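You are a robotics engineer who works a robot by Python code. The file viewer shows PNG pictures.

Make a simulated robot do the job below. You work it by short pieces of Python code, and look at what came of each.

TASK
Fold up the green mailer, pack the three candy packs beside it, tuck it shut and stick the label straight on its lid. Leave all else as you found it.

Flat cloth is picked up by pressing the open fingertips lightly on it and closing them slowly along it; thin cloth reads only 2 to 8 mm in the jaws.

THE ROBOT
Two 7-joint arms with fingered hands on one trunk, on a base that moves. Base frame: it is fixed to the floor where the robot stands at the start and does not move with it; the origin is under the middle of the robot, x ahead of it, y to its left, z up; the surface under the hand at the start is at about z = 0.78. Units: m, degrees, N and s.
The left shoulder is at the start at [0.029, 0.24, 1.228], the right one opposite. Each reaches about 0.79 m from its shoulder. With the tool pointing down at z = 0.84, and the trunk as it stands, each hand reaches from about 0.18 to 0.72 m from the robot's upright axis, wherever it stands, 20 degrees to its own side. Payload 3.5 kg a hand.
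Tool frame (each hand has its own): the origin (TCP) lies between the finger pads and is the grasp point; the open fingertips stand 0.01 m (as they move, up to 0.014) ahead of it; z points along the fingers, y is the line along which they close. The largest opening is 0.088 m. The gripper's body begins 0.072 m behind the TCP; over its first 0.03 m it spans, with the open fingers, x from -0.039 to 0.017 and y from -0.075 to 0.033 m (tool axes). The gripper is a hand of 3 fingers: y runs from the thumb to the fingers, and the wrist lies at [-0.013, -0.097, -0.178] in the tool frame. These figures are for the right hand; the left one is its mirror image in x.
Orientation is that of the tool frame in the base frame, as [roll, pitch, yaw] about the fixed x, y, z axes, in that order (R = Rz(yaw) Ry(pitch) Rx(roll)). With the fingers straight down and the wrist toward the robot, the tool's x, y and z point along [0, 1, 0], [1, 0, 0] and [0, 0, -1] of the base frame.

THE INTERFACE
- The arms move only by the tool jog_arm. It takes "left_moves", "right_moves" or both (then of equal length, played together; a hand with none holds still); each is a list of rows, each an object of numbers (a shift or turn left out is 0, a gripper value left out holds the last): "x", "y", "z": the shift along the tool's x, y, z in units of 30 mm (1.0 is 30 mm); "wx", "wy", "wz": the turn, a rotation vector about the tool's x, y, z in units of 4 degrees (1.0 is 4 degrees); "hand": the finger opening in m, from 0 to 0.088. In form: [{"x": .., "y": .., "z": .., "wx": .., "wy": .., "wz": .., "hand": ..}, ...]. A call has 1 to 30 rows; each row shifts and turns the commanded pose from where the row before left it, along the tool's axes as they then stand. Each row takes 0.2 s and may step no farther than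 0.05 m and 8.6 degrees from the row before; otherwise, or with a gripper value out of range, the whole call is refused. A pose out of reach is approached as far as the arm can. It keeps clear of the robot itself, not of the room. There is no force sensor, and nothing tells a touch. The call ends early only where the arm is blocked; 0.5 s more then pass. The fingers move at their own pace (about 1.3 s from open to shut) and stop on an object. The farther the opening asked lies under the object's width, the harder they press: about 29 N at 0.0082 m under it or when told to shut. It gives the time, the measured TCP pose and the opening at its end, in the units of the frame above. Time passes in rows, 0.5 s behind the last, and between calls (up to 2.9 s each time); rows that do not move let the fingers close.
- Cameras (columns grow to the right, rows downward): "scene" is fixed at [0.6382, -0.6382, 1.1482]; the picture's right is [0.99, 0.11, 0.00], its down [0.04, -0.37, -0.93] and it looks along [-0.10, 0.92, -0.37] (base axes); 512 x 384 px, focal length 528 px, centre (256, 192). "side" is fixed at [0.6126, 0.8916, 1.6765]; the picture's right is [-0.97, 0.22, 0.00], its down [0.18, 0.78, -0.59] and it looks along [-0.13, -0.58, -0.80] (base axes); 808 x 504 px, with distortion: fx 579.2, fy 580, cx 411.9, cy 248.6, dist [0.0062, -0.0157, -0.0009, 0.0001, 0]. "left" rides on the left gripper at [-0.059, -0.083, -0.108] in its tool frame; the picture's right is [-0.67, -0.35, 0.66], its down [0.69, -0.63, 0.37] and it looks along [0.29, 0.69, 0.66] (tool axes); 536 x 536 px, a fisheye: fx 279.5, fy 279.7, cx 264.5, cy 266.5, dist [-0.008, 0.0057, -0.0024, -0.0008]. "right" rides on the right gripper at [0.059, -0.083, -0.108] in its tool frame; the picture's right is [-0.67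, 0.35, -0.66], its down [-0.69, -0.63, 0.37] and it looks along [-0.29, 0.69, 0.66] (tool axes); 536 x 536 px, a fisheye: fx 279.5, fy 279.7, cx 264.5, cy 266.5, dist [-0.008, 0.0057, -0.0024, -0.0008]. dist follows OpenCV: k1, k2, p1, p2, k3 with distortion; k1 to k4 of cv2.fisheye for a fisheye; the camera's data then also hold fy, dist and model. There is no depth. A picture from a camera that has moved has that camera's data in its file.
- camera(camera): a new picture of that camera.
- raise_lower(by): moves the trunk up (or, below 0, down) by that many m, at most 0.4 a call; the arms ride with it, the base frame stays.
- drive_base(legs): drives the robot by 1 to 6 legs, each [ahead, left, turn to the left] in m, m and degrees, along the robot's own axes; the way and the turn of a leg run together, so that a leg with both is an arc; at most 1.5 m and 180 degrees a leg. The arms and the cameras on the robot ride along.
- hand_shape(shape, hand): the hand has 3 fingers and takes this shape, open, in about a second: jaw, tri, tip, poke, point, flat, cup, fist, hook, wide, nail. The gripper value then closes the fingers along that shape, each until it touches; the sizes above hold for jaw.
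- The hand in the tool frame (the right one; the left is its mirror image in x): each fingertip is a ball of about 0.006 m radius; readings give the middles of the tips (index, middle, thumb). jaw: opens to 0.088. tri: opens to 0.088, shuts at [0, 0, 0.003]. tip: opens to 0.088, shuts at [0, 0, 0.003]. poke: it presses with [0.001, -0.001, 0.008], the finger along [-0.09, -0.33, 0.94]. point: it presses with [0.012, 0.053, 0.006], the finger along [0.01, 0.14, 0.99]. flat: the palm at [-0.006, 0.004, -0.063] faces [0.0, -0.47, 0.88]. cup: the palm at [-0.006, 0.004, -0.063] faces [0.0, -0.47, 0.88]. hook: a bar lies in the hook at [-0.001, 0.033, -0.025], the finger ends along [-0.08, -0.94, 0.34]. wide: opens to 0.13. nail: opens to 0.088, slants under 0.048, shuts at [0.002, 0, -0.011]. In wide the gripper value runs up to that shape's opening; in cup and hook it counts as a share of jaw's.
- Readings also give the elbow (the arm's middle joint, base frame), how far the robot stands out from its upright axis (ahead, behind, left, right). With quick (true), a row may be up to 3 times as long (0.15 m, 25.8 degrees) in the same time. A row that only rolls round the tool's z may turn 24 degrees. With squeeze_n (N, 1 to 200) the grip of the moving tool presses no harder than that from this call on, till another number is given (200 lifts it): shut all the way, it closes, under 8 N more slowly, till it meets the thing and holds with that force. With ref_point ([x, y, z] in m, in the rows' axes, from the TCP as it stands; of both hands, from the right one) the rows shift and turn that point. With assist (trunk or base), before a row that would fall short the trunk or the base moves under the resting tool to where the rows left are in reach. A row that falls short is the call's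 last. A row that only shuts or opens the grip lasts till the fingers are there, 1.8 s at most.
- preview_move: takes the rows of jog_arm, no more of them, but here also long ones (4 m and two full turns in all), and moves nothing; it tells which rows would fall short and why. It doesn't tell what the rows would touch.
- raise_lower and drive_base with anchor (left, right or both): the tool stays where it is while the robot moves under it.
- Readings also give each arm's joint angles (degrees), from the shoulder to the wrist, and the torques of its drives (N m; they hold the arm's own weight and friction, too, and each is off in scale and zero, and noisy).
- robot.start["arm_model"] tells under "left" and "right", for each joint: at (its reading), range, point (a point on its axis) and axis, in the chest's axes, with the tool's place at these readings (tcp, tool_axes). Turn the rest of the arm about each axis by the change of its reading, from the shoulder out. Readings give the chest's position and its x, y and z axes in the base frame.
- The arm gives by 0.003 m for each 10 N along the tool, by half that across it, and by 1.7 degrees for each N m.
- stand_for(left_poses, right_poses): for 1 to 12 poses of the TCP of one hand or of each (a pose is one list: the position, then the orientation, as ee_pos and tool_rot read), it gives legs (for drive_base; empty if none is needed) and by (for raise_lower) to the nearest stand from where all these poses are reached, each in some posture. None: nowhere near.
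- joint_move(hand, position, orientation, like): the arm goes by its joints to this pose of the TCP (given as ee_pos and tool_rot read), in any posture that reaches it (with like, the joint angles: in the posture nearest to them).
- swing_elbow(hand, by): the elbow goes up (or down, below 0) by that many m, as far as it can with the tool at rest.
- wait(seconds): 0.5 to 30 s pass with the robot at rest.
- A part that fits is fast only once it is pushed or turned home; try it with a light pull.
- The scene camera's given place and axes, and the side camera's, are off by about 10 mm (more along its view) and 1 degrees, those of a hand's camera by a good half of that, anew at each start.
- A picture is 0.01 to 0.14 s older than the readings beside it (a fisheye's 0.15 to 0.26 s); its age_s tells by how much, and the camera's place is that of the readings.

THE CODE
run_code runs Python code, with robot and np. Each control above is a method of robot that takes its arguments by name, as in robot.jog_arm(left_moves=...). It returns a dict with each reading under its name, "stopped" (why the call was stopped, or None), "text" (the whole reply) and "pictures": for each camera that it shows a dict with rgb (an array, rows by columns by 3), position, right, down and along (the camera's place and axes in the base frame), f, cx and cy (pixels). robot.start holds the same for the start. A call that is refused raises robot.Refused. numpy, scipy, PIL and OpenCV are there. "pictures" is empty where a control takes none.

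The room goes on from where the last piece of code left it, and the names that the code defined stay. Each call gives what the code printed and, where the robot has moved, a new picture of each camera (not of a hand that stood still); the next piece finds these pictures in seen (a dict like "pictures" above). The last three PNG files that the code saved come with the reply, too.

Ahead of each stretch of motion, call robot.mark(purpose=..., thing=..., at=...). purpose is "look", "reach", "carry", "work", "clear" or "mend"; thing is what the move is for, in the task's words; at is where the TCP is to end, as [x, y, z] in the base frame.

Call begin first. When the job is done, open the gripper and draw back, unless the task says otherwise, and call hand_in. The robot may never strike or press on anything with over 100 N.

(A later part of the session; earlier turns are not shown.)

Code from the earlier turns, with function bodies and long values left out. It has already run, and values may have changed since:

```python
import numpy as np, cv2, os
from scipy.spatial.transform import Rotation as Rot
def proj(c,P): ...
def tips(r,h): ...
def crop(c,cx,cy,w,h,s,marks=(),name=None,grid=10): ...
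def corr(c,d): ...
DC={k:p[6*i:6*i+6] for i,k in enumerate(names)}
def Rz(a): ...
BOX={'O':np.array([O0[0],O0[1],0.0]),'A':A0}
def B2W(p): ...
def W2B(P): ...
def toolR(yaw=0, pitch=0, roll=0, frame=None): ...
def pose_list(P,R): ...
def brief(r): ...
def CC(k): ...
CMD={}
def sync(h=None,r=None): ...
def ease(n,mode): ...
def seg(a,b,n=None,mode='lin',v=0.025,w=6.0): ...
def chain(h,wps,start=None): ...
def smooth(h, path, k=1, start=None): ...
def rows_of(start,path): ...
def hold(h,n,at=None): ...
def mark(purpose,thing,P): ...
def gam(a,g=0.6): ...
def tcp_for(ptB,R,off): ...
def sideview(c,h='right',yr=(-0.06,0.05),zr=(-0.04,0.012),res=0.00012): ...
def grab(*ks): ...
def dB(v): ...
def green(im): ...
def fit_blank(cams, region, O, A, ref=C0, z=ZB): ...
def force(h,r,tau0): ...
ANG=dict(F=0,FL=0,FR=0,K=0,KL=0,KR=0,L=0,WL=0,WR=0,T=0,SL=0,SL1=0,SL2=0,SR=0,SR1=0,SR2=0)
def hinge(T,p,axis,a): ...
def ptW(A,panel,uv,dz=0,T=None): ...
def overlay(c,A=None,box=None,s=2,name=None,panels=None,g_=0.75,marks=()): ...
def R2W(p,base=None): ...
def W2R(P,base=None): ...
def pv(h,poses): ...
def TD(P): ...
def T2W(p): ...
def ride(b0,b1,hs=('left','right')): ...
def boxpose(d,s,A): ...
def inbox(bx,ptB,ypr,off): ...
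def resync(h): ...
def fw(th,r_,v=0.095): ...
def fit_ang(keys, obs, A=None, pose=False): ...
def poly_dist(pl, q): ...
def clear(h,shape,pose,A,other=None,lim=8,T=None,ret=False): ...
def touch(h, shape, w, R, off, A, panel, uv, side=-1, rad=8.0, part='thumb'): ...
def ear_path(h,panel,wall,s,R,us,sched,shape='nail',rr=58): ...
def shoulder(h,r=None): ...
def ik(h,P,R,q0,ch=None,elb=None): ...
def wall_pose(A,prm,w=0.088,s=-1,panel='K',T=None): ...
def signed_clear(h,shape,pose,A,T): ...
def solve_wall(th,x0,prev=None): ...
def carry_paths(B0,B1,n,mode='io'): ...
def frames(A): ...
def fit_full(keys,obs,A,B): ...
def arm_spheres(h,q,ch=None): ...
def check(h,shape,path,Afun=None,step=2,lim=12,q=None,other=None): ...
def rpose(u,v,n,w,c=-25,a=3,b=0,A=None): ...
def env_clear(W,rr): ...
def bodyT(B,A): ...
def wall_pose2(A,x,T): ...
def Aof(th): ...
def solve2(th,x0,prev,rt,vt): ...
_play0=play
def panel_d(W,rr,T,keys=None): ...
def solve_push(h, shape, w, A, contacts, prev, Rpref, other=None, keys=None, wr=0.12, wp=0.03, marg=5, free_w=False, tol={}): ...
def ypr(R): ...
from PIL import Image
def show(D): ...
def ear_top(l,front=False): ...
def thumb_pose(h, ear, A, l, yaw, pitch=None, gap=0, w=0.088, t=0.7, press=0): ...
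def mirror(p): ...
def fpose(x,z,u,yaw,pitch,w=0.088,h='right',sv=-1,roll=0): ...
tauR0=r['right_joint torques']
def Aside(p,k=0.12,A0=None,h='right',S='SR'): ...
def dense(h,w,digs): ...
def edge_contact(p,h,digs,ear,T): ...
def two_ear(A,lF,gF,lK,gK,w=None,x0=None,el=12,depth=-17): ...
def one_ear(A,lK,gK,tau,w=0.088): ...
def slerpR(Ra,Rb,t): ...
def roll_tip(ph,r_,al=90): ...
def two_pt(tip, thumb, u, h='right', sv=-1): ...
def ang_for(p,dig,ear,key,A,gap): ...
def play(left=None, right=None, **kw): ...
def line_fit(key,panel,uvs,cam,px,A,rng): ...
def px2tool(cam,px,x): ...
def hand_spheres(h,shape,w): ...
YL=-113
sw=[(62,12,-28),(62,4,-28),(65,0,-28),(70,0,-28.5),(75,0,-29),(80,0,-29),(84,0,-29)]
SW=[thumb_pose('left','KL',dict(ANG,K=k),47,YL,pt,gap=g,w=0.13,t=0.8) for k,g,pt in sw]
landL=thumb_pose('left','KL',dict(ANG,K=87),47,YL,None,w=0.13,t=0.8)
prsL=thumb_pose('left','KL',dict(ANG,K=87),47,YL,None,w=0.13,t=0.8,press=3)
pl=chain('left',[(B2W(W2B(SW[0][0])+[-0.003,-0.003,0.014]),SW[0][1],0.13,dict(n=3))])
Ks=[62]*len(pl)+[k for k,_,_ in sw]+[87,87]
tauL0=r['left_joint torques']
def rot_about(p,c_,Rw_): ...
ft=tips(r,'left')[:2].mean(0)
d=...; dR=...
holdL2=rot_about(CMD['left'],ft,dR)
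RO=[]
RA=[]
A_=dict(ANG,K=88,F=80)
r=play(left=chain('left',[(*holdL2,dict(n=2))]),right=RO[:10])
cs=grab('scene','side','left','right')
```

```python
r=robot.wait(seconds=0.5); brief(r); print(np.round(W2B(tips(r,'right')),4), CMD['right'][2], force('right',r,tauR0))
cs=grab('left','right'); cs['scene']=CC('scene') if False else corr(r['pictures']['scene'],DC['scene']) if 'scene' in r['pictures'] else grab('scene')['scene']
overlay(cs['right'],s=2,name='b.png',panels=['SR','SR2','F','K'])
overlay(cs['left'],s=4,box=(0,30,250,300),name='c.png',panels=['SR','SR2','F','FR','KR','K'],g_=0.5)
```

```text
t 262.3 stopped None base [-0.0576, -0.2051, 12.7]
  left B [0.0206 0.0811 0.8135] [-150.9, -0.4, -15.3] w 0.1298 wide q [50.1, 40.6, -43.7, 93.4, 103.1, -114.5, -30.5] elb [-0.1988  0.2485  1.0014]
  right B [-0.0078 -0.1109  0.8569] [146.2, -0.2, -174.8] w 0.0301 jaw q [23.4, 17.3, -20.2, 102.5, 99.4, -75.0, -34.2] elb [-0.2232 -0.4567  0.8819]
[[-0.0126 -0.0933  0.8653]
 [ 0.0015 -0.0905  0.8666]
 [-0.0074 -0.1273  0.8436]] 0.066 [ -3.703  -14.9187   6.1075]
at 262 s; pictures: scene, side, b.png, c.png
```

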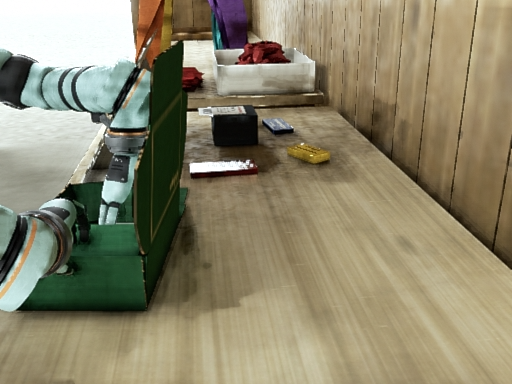

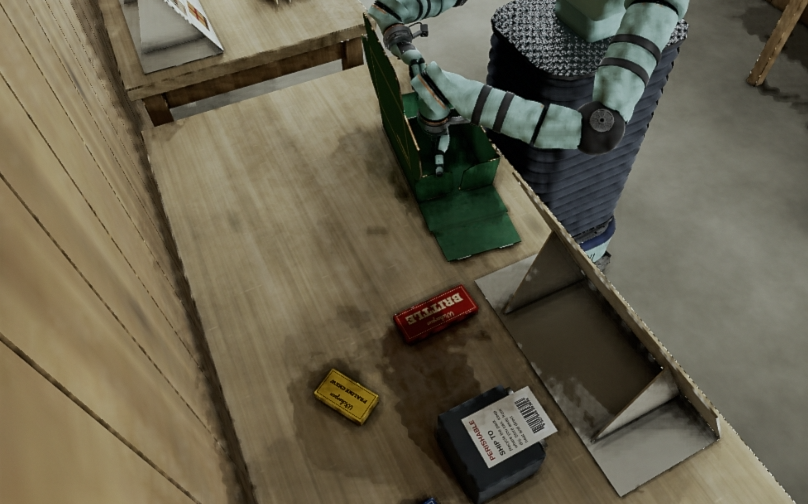

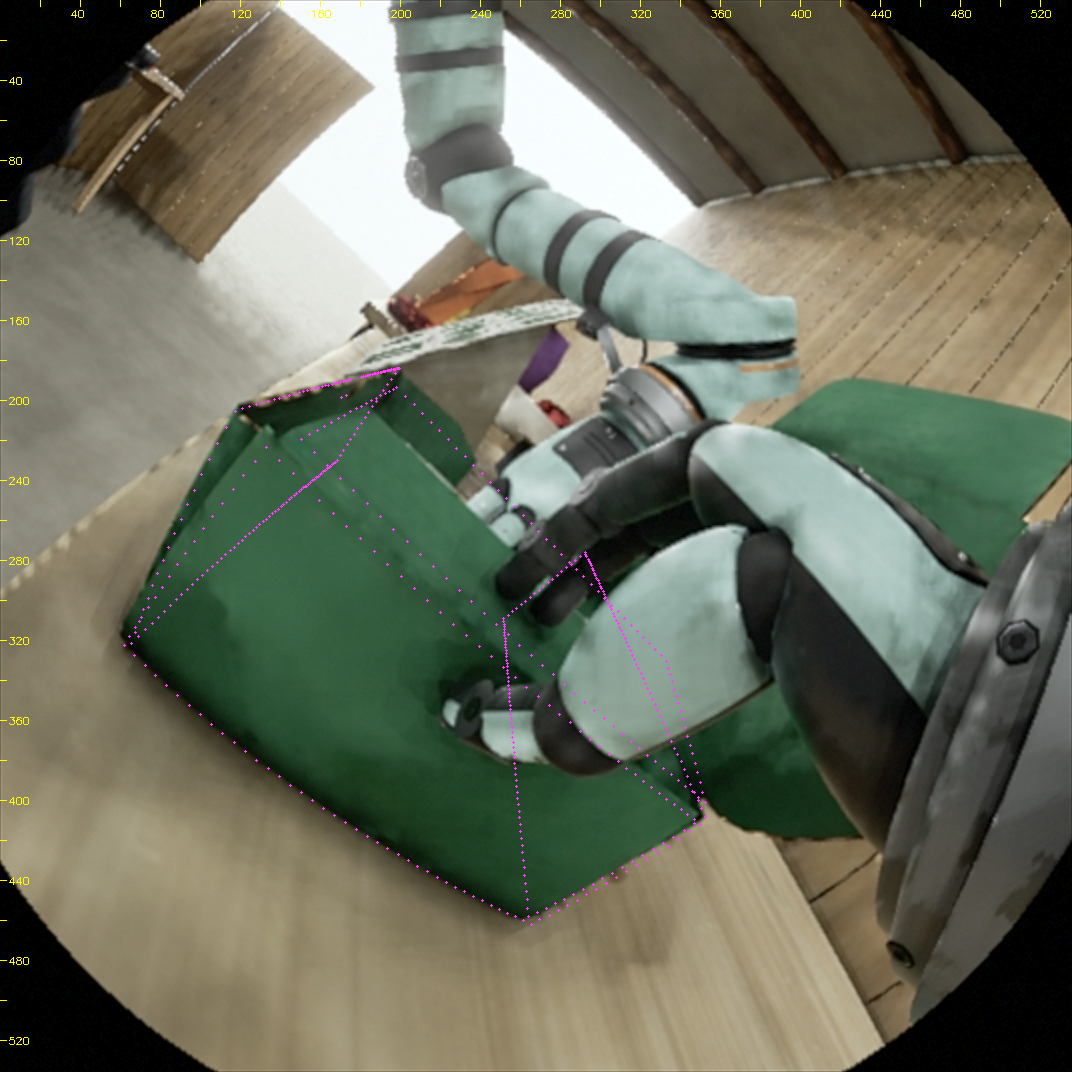

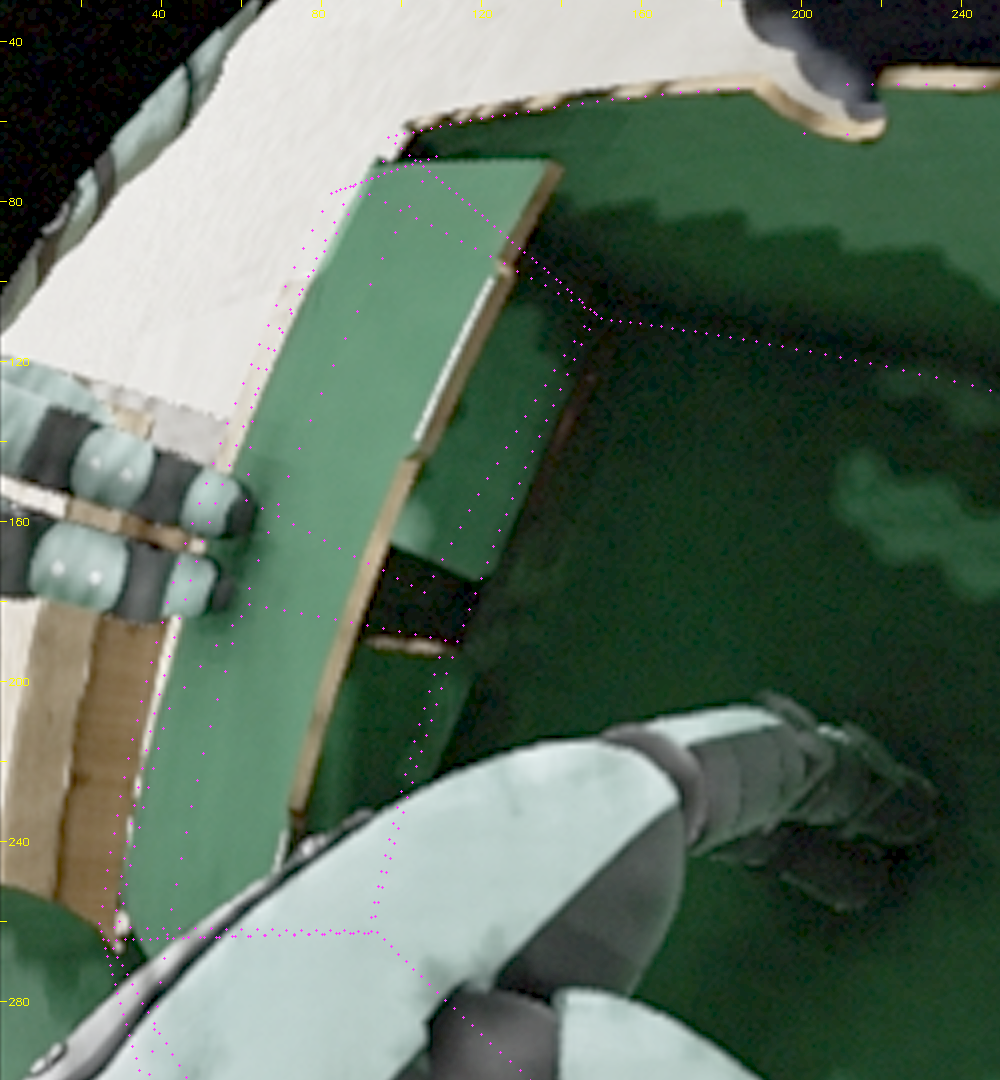

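```python
def fixed_w(ph,r_,w,xt=8.5,u=-4,h='right',sv=-1):
    t=roll_tip(ph,r_); D=13+(99.5-13)*w/0.088; dx=xt-t[0]
    pt=np.degrees(np.arccos(min(1,dx/D)))
    return fpose(t[0],t[1],u,-90*sv,pt+1.0*w/0.088,w,h,sv)
FW=[fixed_w(ph,r_,0.044) for ph,r_ in ((105,33),(115,38),(125,43),(134,48))]
for p,ph in zip(FW,(105,115,125,134)): print(np.round(W2B(p[0]),4),ypr(p[1]),clear('right','jaw',p,dict(ANG,SR=90,SR1=ph/2,SR2=ph/2),lim=10))
p1=[B2W(W2B(CMD['right'][0])+[0,-0.002,-0.002]),CMD['right'][1],0.070]; p2=[B2W(W2B(CMD['right'][0])+[0,-0.002,-0.006]),slerpR(CMD['right'][1],FW[0][1],0.5),0.044]
mark('work','right inner wall of the green mailer',FW[-1][0])
r=_play0(None,[p1,p2]+FW,squeeze_n=10)
print(force('right',r,tauR0),force('left',r,tauL0))
ANG.update(SR=90,SR1=67,SR2=67)
cs=grab('scene','side','left','right')
overlay(cs['right'],s=2,name='b.png',panels=['SR','SR2','F','K'])
overlay(cs['left'],s=4,box=(0,30,250,300),name='c.png',panels=['SR','SR2','F','FR','KR','K'],g_=0.5)
```

```text
[-0.006  -0.1106  0.8461] [90, 32, 0] FR:thumb0=5 KR:thumb0=9 SR:thumb0=1 SR2:index0=0
[-0.006  -0.1082  0.8418] [90, 23, 0] FR:thumb0=5 KR:thumb0=9 SR:thumb0=1 SR2:index0=0
[-0.006  -0.1068  0.8352] [90, 16, 0] FR:thumb0=4 KR:thumb0=9 SR:thumb0=1 SR2:index0=0
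[-0.006  -0.1065  0.8261] [90, 15, 0] FR:thumb0=4 KR:thumb0=9 SR:thumb0=1 SR2:index0=0
Traceback (most recent call last):
  File "code115", line 9, in <module>
    r=_play0(None,[p1,p2]+FW,squeeze_n=10)
  File "code13", line 56, in play
    assert np.hypot(np.hypot(row['x'],row['y']),row['z'])*0.03<0.0499 and np.linalg.norm([row['wx'],row['wy'],row['wz']])*4<8.55,(h,row)
           ^^^^^^^^^^^^^^^^^^^^^^^^^^^^^^^^^^^^^^^^^^^^^^^^^^^^^^^^^^^^^^^^^^^^^^^^^^^^^^^^^^^^^^^^^^^^^^^^^^^^^^^^^^^^^^^^^^^^^
AssertionError: ('right', {'x': 0.0, 'y': -0.00821, 'z': 0.16515, 'wx': 2.29289, 'wy': -0.0, 'wz': -0.0})
at 262 s; pictures: none, as the robot has not moved
```

```python
FW=[fpose(*roll_tip(ph,r_),-4,90,pt,0.044) for ph,r_,pt in ((105,33,31),(115,38,24),(125,43,17.5),(134,48,14))]
r=_play0(None,[p1,p2]+FW,squeeze_n=10)
print(force('right',r,tauR0),force('left',r,tauL0))
ANG.update(SR=90,SR1=67,SR2=67)
cs=grab('scene','side','left','right')
overlay(cs['right'],s=2,name='b.png',panels=['SR','SR2','F','K'])
overlay(cs['left'],s=4,box=(0,30,250,300),name='c.png',panels=['SR','SR2','F','FR','KR','K'],g_=0.5)
```

```text
t 264.1 stopped None base [-0.0577, -0.2051, 12.7]
  left B [0.0193 0.0823 0.8133] [-150.9, -0.3, -15.4] w 0.1298 wide q [50.1, 40.6, -43.8, 93.6, 103.1, -114.5, -30.4] elb [-0.1988  0.2485  1.0014]
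  right B [-0.0075 -0.1059  0.8251] [166.2, 0.1, -174.6] w 0.0467 jaw q [31.8, 20.1, -30.2, 102.0, 85.6, -81.9, -15.4] elb [-0.1808 -0.4531  0.9028]
  err right [-1.5  0.6 -1.3] [ 0.2 -0.1 -0.1] tipsB [[-0.0124, -0.0762, 0.8293], [0.0014, -0.0758, 0.8286], [-0.0079, -0.1327, 0.8158]]
[-4.3501 -3.0687  0.0321] [ 1.509   0.0524 16.507 ]
at 264 s; pictures: scene, right, side, b.png, c.png
```

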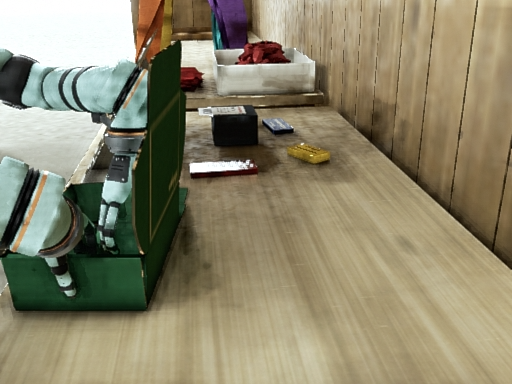

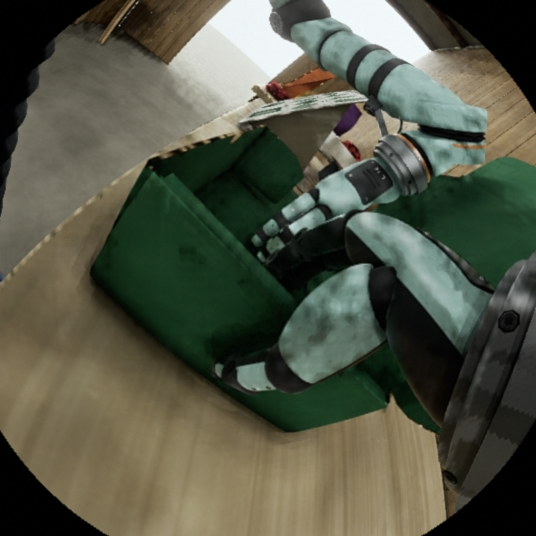

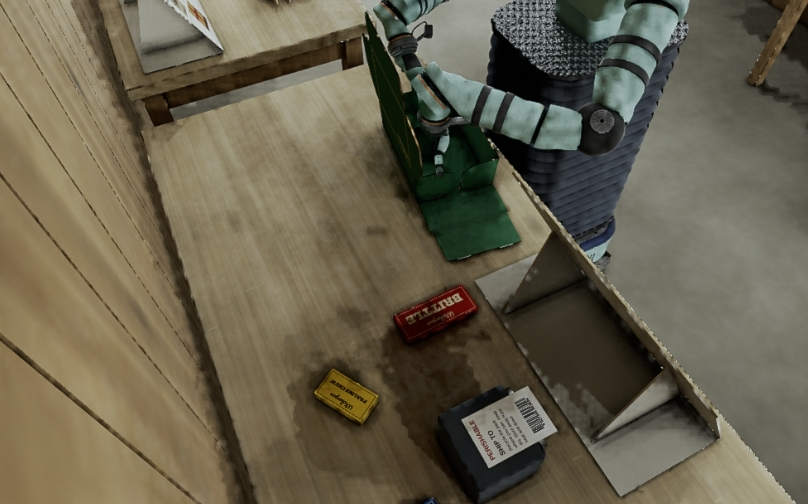

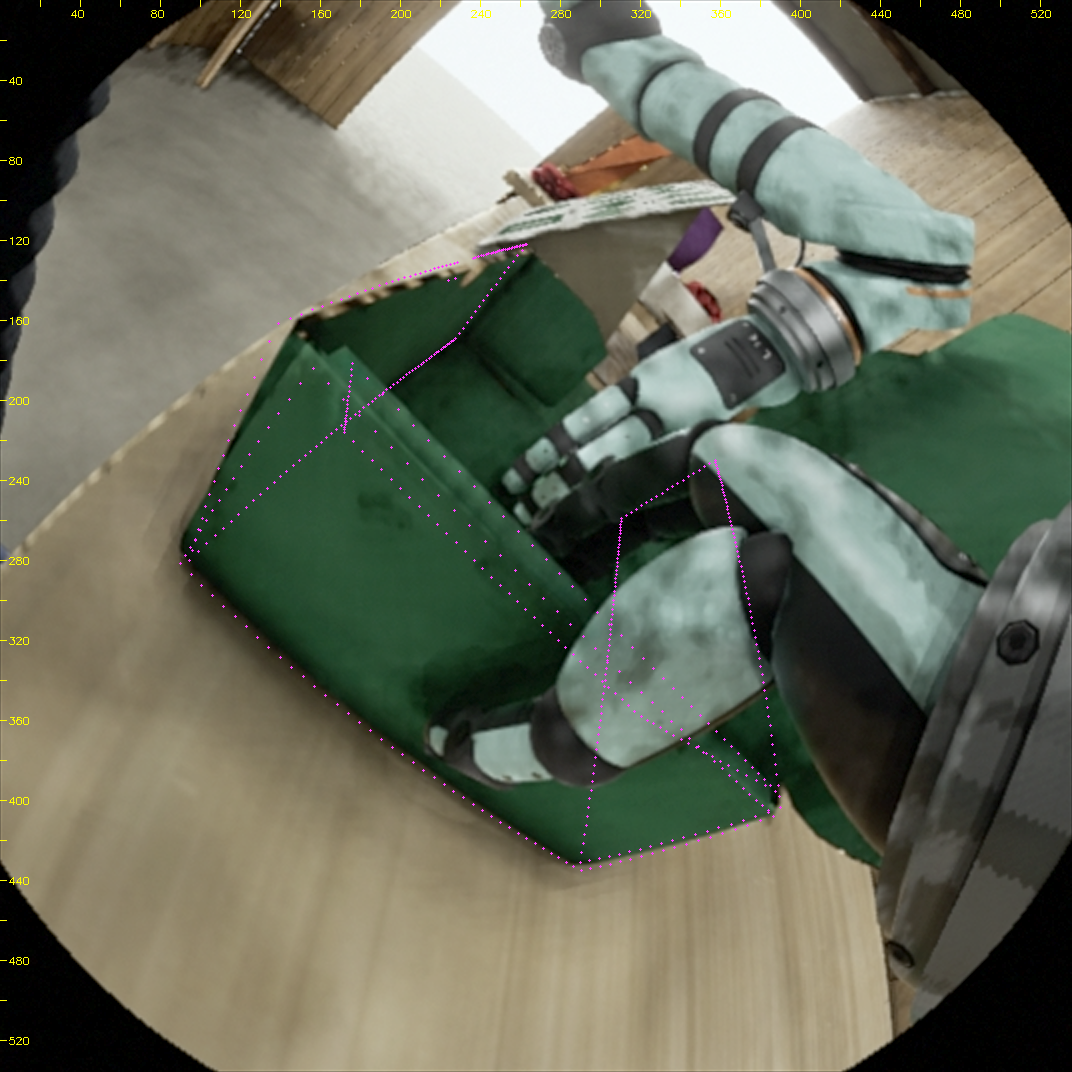

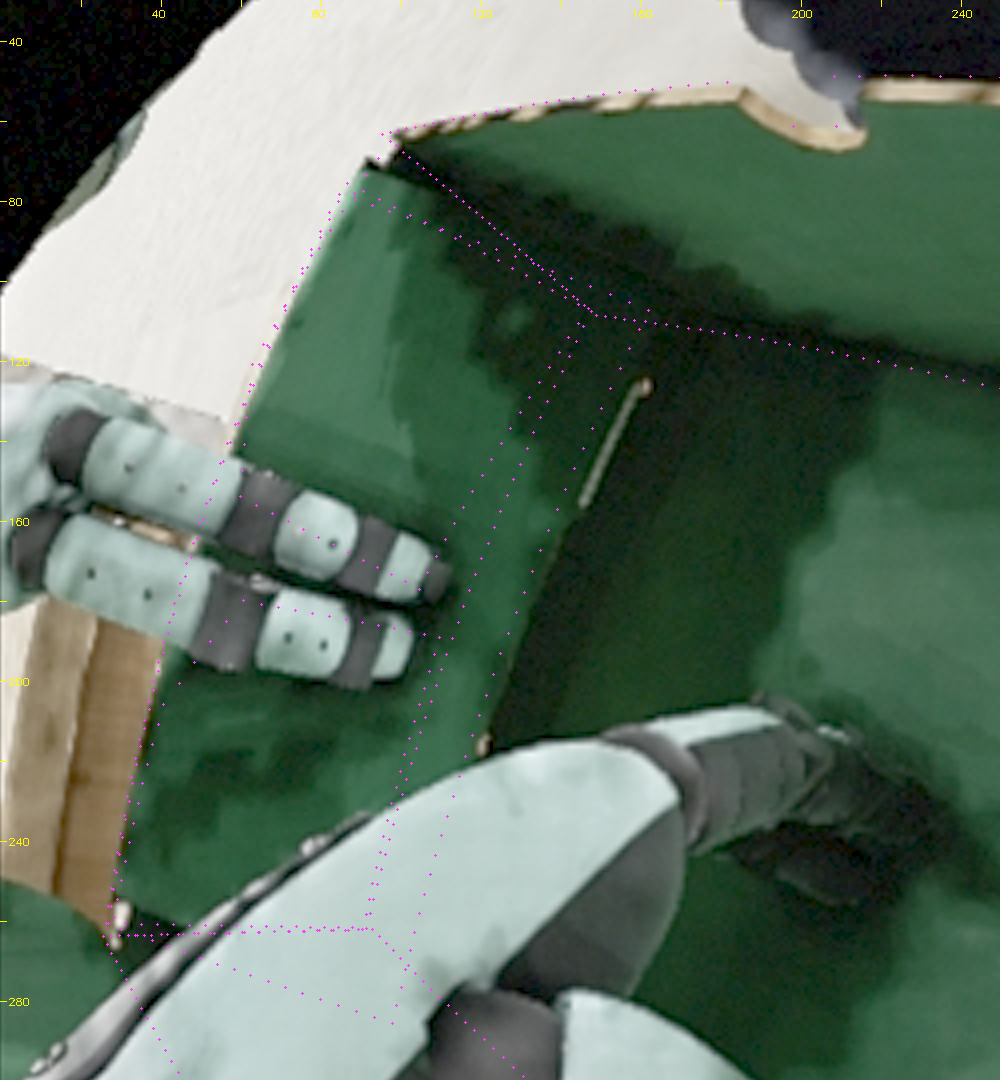

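```python
endR=[B2W([-0.005,-0.1212,0.8125]),toolR(90,0),0.0]
ps=seg(CMD['right'],endR,n=5)
for p,w in zip(ps,(0.037,0.030,0.023,0.015,0.0)): p[2]=w
mark('work','right inner wall of the green mailer',endR[0])
r=_play0(None,ps+[ps[-1]],squeeze_n=14)
print(force('right',r,tauR0),force('left',r,tauL0)); print([l for l in r['text'].split('\n') if not any(k in l for k in ('left_','right_','chest','trunk','stands','robot x'))])
ANG.update(SR=90,SR1=90,SR2=90,F=88)
cs=grab('scene','side','left','right')
overlay(cs['right'],s=2,name='b.png',panels=['SR','SR2','F','K'])
overlay(cs['left'],s=4,box=(0,30,250,300),name='c.png',panels=['SR','SR2','F','K'],g_=0.45)
```

```text
t 266.0 stopped None base [-0.0577, -0.2051, 12.7]
  left B [0.0191 0.082  0.8134] [-151.2, -0.4, -15.4] w 0.1296 wide q [50.1, 40.6, -43.8, 93.6, 103.2, -114.5, -30.3] elb [-0.1988  0.2485  1.0014]
  right B [-0.0079 -0.1199  0.8128] [-179.6, 0.0, -174.4] w 0.0271 jaw q [37.9, 21.5, -36.0, 101.2, 82.9, -92.5, -2.2] elb [-0.1517 -0.4465  0.9208]
  err right [-2.9  1.3  0.3] [ 0.4 -0.  -0.3] tipsB [[-0.0132, -0.0993, 0.8098], [0.0015, -0.098, 0.8102], [-0.009, -0.1314, 0.8114]]
[-5.8716  3.2518 -1.6452] [ 0.9667 -1.917  16.1073]
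['time_s: 266.0', "right joints allow a turn about the tool's z of: [90.0, -230.0]"]
at 266 s; pictures: scene, right, side, b.png, c.png
```

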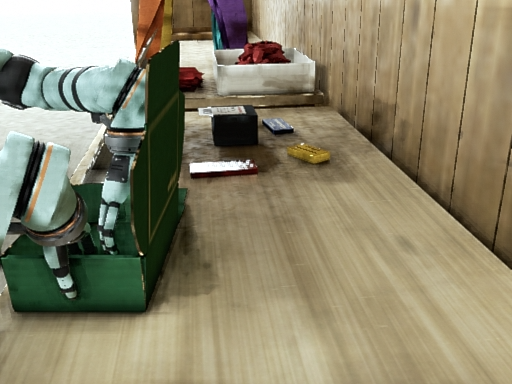

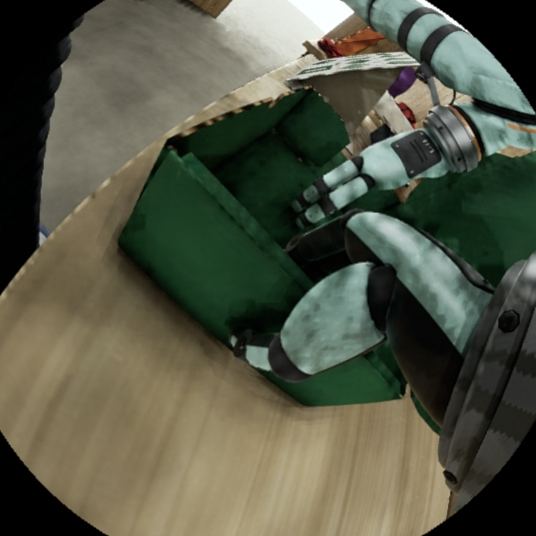

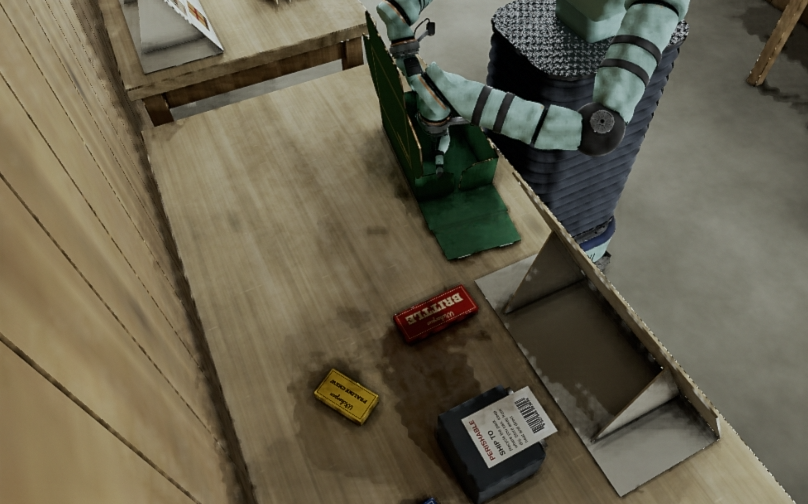

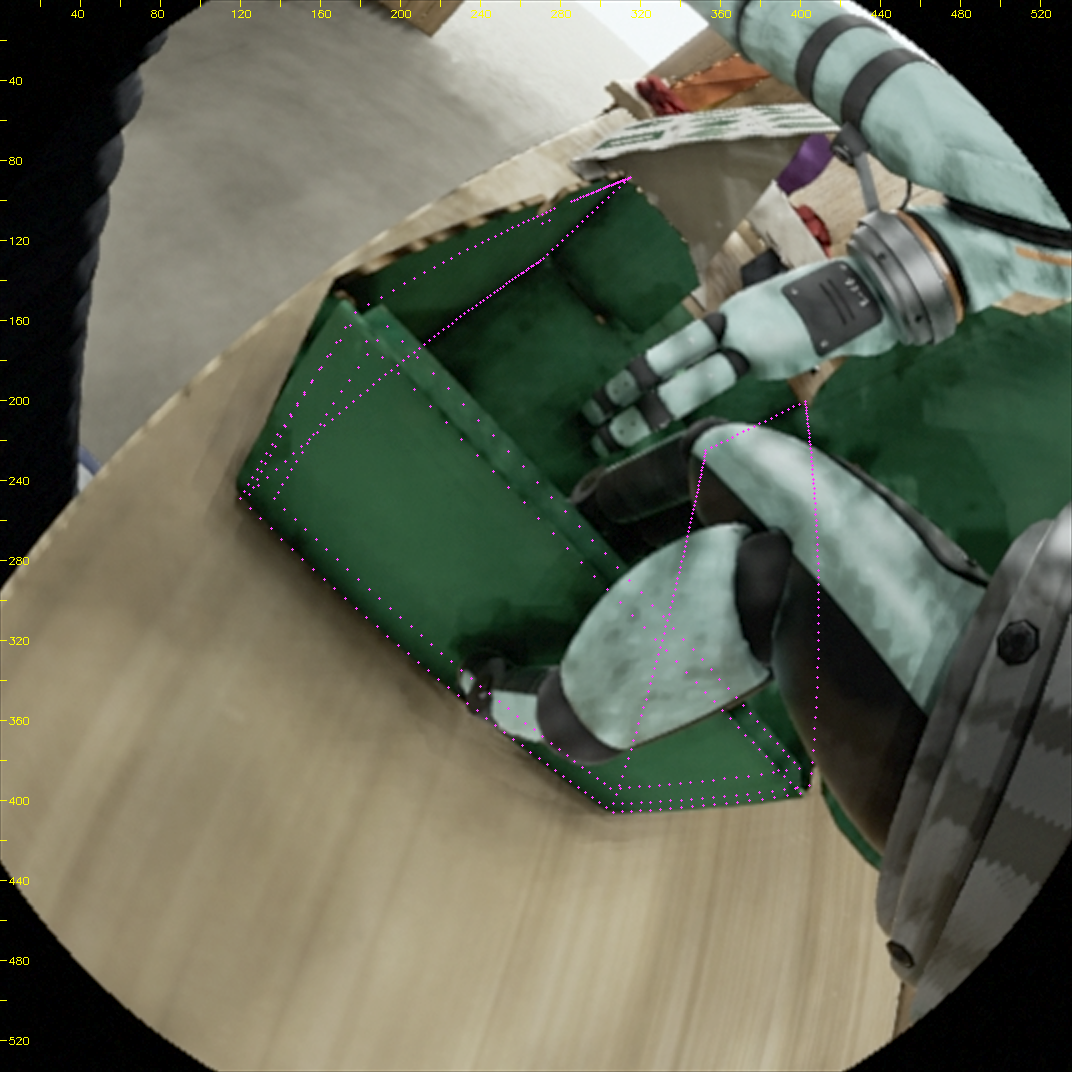

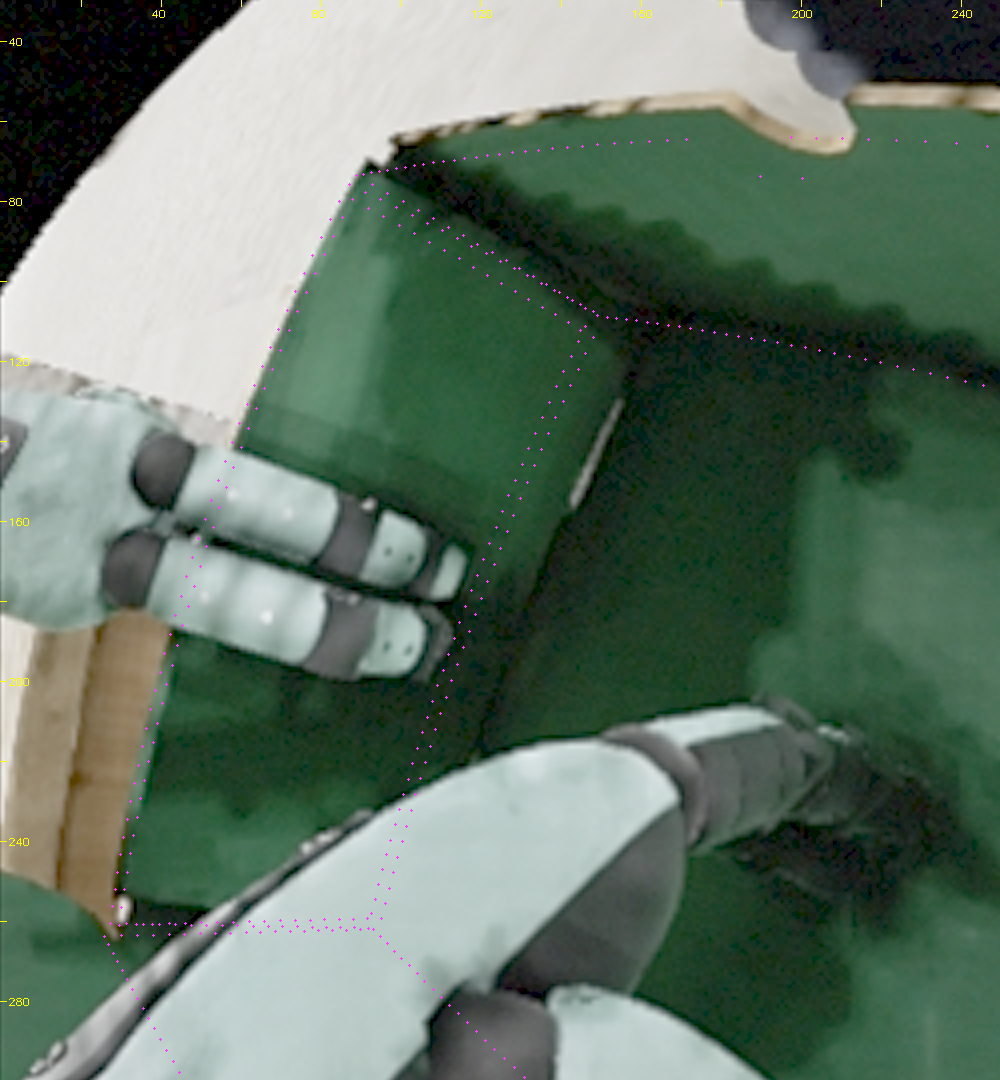

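```python
p=[B2W([-0.005,-0.1217,0.8125]),toolR(90,0),0.0]
r=_play0(None,[p,p,p,p],squeeze_n=30)
print(force('right',r,tauR0),force('left',r,tauL0)); print([l for l in r['text'].split('\n') if not any(k in l for k in ('left_','right_','chest','trunk','stands','robot x'))])
cs=grab('left','right')
overlay(cs['right'],s=2,name='b.png',panels=['SR','SR2','F','K'])
overlay(cs['left'],s=4,box=(0,30,250,300),name='c.png',panels=['SR','SR2','F','K'],g_=0.45)
```

```text
t 267.4 stopped None base [-0.0577, -0.2052, 12.7]
  left B [0.0202 0.0818 0.8146] [-151.3, -0.4, -15.3] w 0.1296 wide q [50.0, 40.5, -43.7, 93.6, 103.2, -114.4, -30.3] elb [-0.1988  0.2485  1.0014]
  right B [-0.0073 -0.1209  0.8113] [-179.6, 0.0, -174.4] w 0.0231 jaw q [37.9, 21.5, -36.0, 101.1, 82.9, -92.5, -2.3] elb [-0.1517 -0.4465  0.9208]
  err right [-2.3  0.8 -1.2] [ 0.4 -0.  -0.3] tipsB [[-0.0122, -0.1036, 0.8082], [0.0017, -0.1043, 0.8083], [-0.0077, -0.1308, 0.8116]]
[-5.6278  1.633  -3.0559] [-0.155  -4.6332 15.772 ]
['time_s: 267.4', "right joints allow a turn about the tool's z of: [90.0, -230.0]"]
at 268 s; pictures: scene, right, side, b.png, c.png
```

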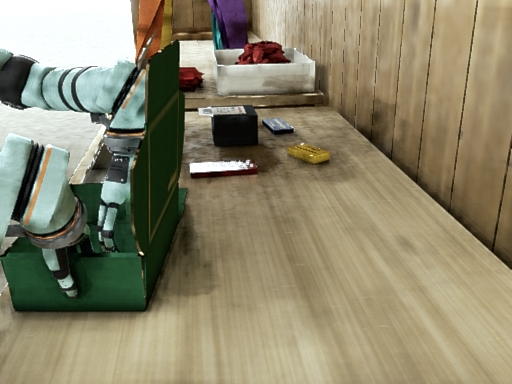

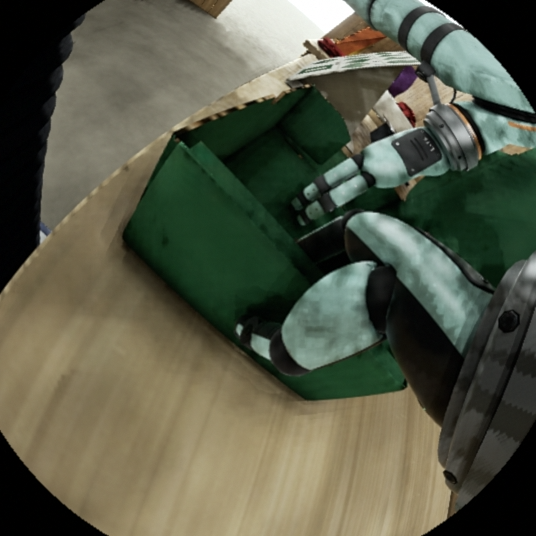

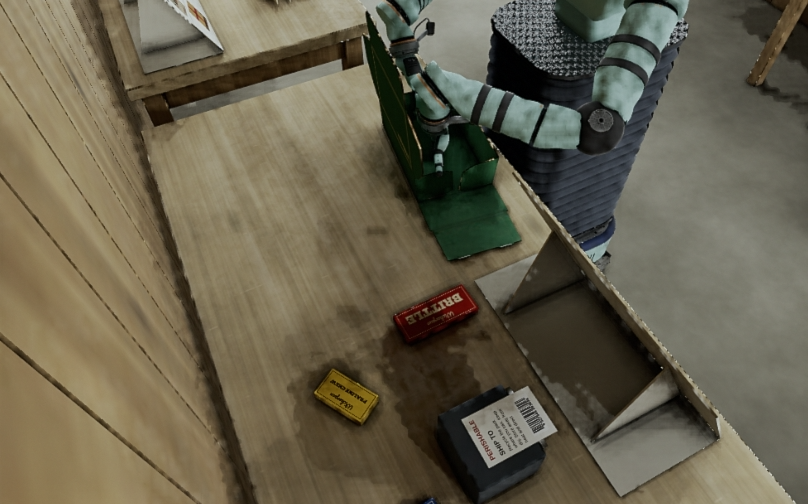

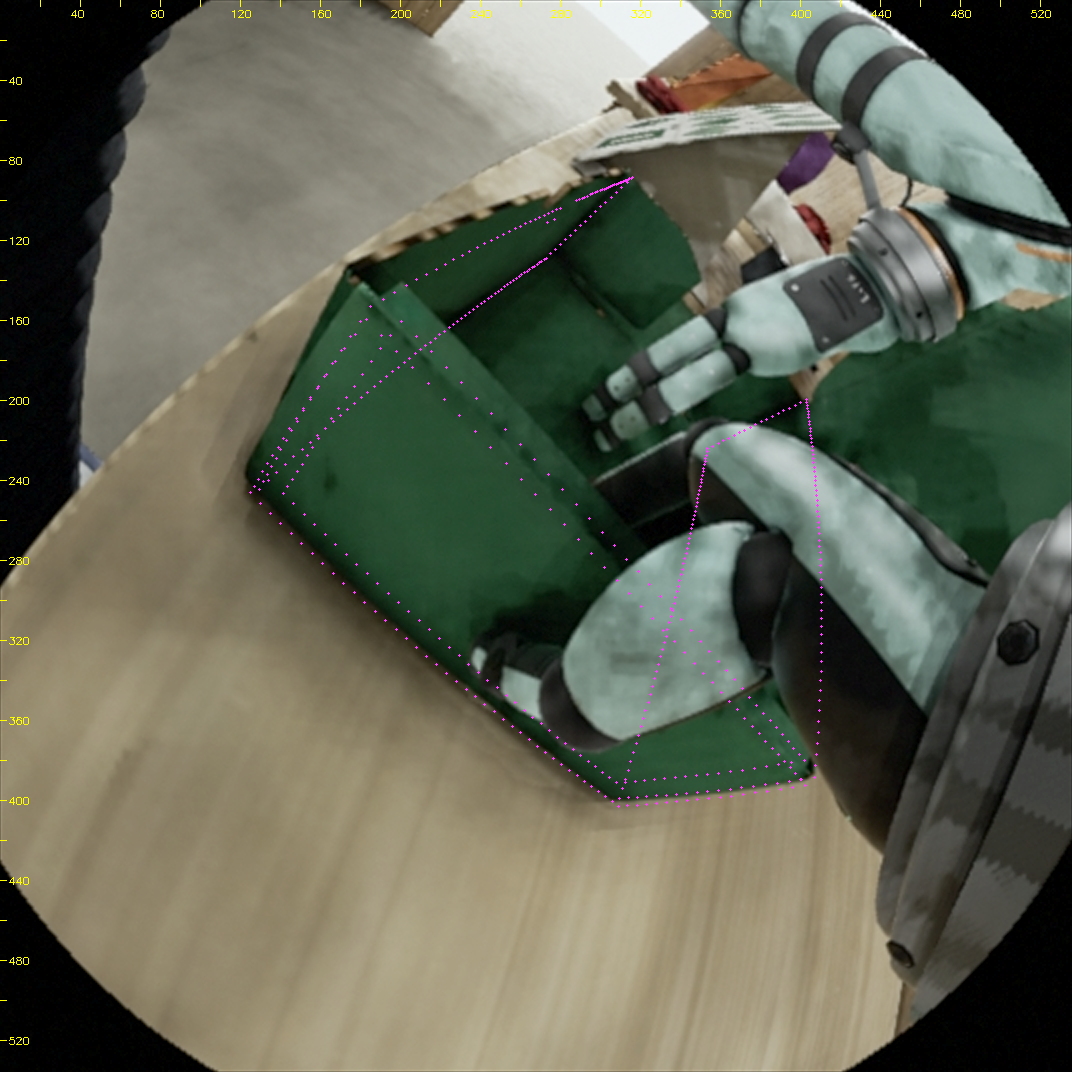

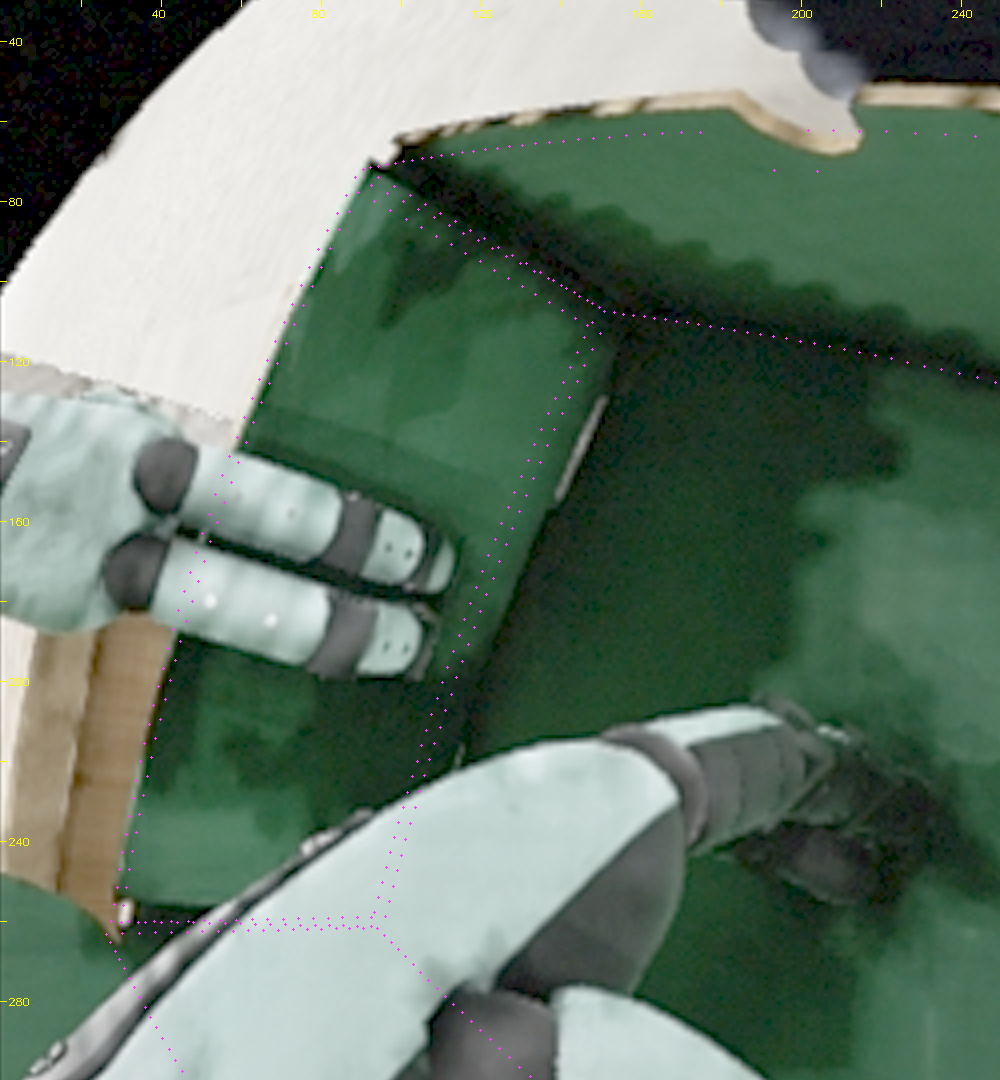

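```python
cl,cr=cs['left'],cs['right']
Image.fromarray(gam(crop(cr,190,160,100,100,9),0.5)).save('a.png')
Image.fromarray(gam(crop(cl,130,140,110,170,6),0.4)).save('b.png')
obs=[(cl,'SR2',(-60,-283),(150.5,129.5)),(cl,'SR2',(-27,-283),(139,154)),(cl,'SR2',(-78,-206),(93,70)),(cr,'SR2',(-78,-206),(201,141)),(cr,'SR',(-82,-199),(180,141)),(cr,'B',(-81,-125),(122,236)),(cr,'B',(81,-125),(307,400)),(cr,'SR',(82,-199),(406,388)),(cr,'F',(-155.5,-122),(173,133)),(cl,'F',(-155.5,-122),(99,64)),(cr,'F',(-155.5,122),(313,85))]
A,Bn=fit_full(['F','SR','SR1','SR2'],obs,dict(ANG,SR1=70,SR2=100),BOX); print(W2B(Bn['O']),Bn['A']-BOX['A'])
print(np.round(W2B(ptW(A,'SR2',[(-43,-283),(-43,-206)]))*1000,1))
print(np.round(proj(cl,ptW(A,'B',[(-60,-118.5),(-27,-118.5)]))))
```

```text
{'F': 84.831, 'SR': 91.518, 'SR1': 68.328, 'SR2': 105.606} [ 0.3391 -0.0722  0.    ] 3.9 [ 1.9 -5.7 -1.7  2.4 -0.5  0.3 -0.1  1.4  1.1  3.4  1.   0.7 -3.5 -0.9 -6.8 -2.2  0.3  0.2 -1.1 -2.7  1.   0.8]
[-0.0026  0.0016  0.    ] -1.3424890922480563
[[ -43.  -110.4  781.4]
 [ -43.  -116.5  858.2]]
[[143. 127.]
 [129. 159.]]
at 268 s; pictures: a.png, b.png
```

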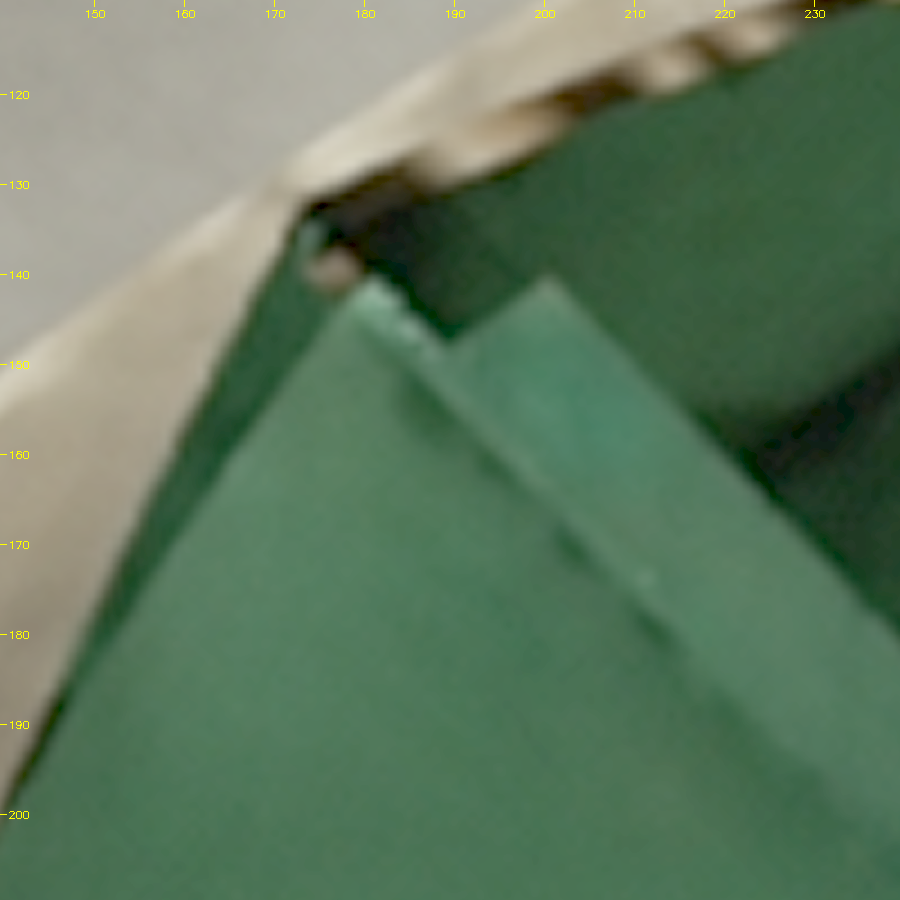

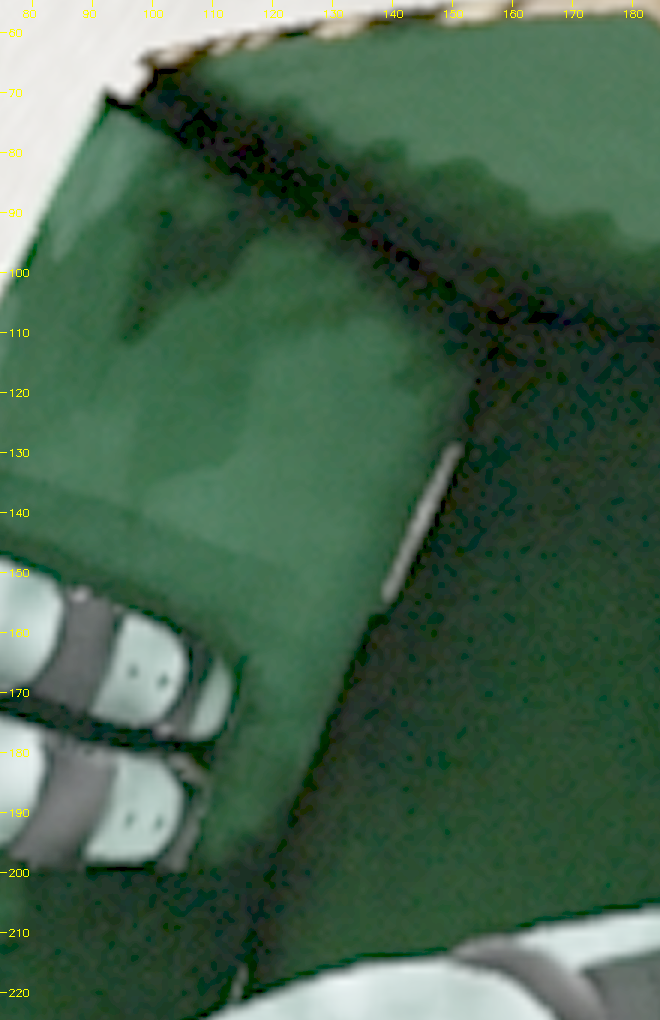

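```python
p=[B2W([-0.005,-0.1222,0.8125]),toolR(90,10),0.0]
r=_play0(None,seg(CMD['right'],p,n=2)+[p,p])
print(force('right',r,tauR0),force('left',r,tauL0)); print([l for l in r['text'].split('\n') if not any(k in l for k in ('left_','right_','chest','trunk','stands','robot x'))])
cs=grab('left','right')
Image.fromarray(gam(crop(cs['right'],230,230,300,300,3),0.5)).save('a.png')
Image.fromarray(gam(crop(cs['left'],130,140,110,170,6),0.4)).save('b.png')
```

```text
t 269.2 stopped None base [-0.0577, -0.2051, 12.7]
  left B [0.0205 0.0803 0.8135] [-150.9, -0.2, -15.4] w 0.1296 wide q [50.2, 40.4, -44.0, 93.5, 103.2, -114.6, -30.4] elb [-0.1997  0.2489  1.0016]
  right B [-0.0073 -0.1232  0.812 ] [170.3, -0.3, -174.7] w 0.0106 jaw q [31.9, 21.8, -31.1, 101.8, 85.1, -84.2, -13.4] elb [-0.1779 -0.4589  0.9048]
  err right [-2.3 -1.  -0.5] [0.3 0.3 0. ] tipsB [[-0.0105, -0.1128, 0.8112], [0.0025, -0.1119, 0.8112], [-0.0082, -0.1289, 0.8114]]
[-6.9595 -7.3921 -0.4189] [ 0.8915 -4.0296 14.9156]
['time_s: 269.2', "right joints allow a turn about the tool's z of: [80.0, -230.0]"]
at 269 s; pictures: scene, right, side, a.png, b.png
```

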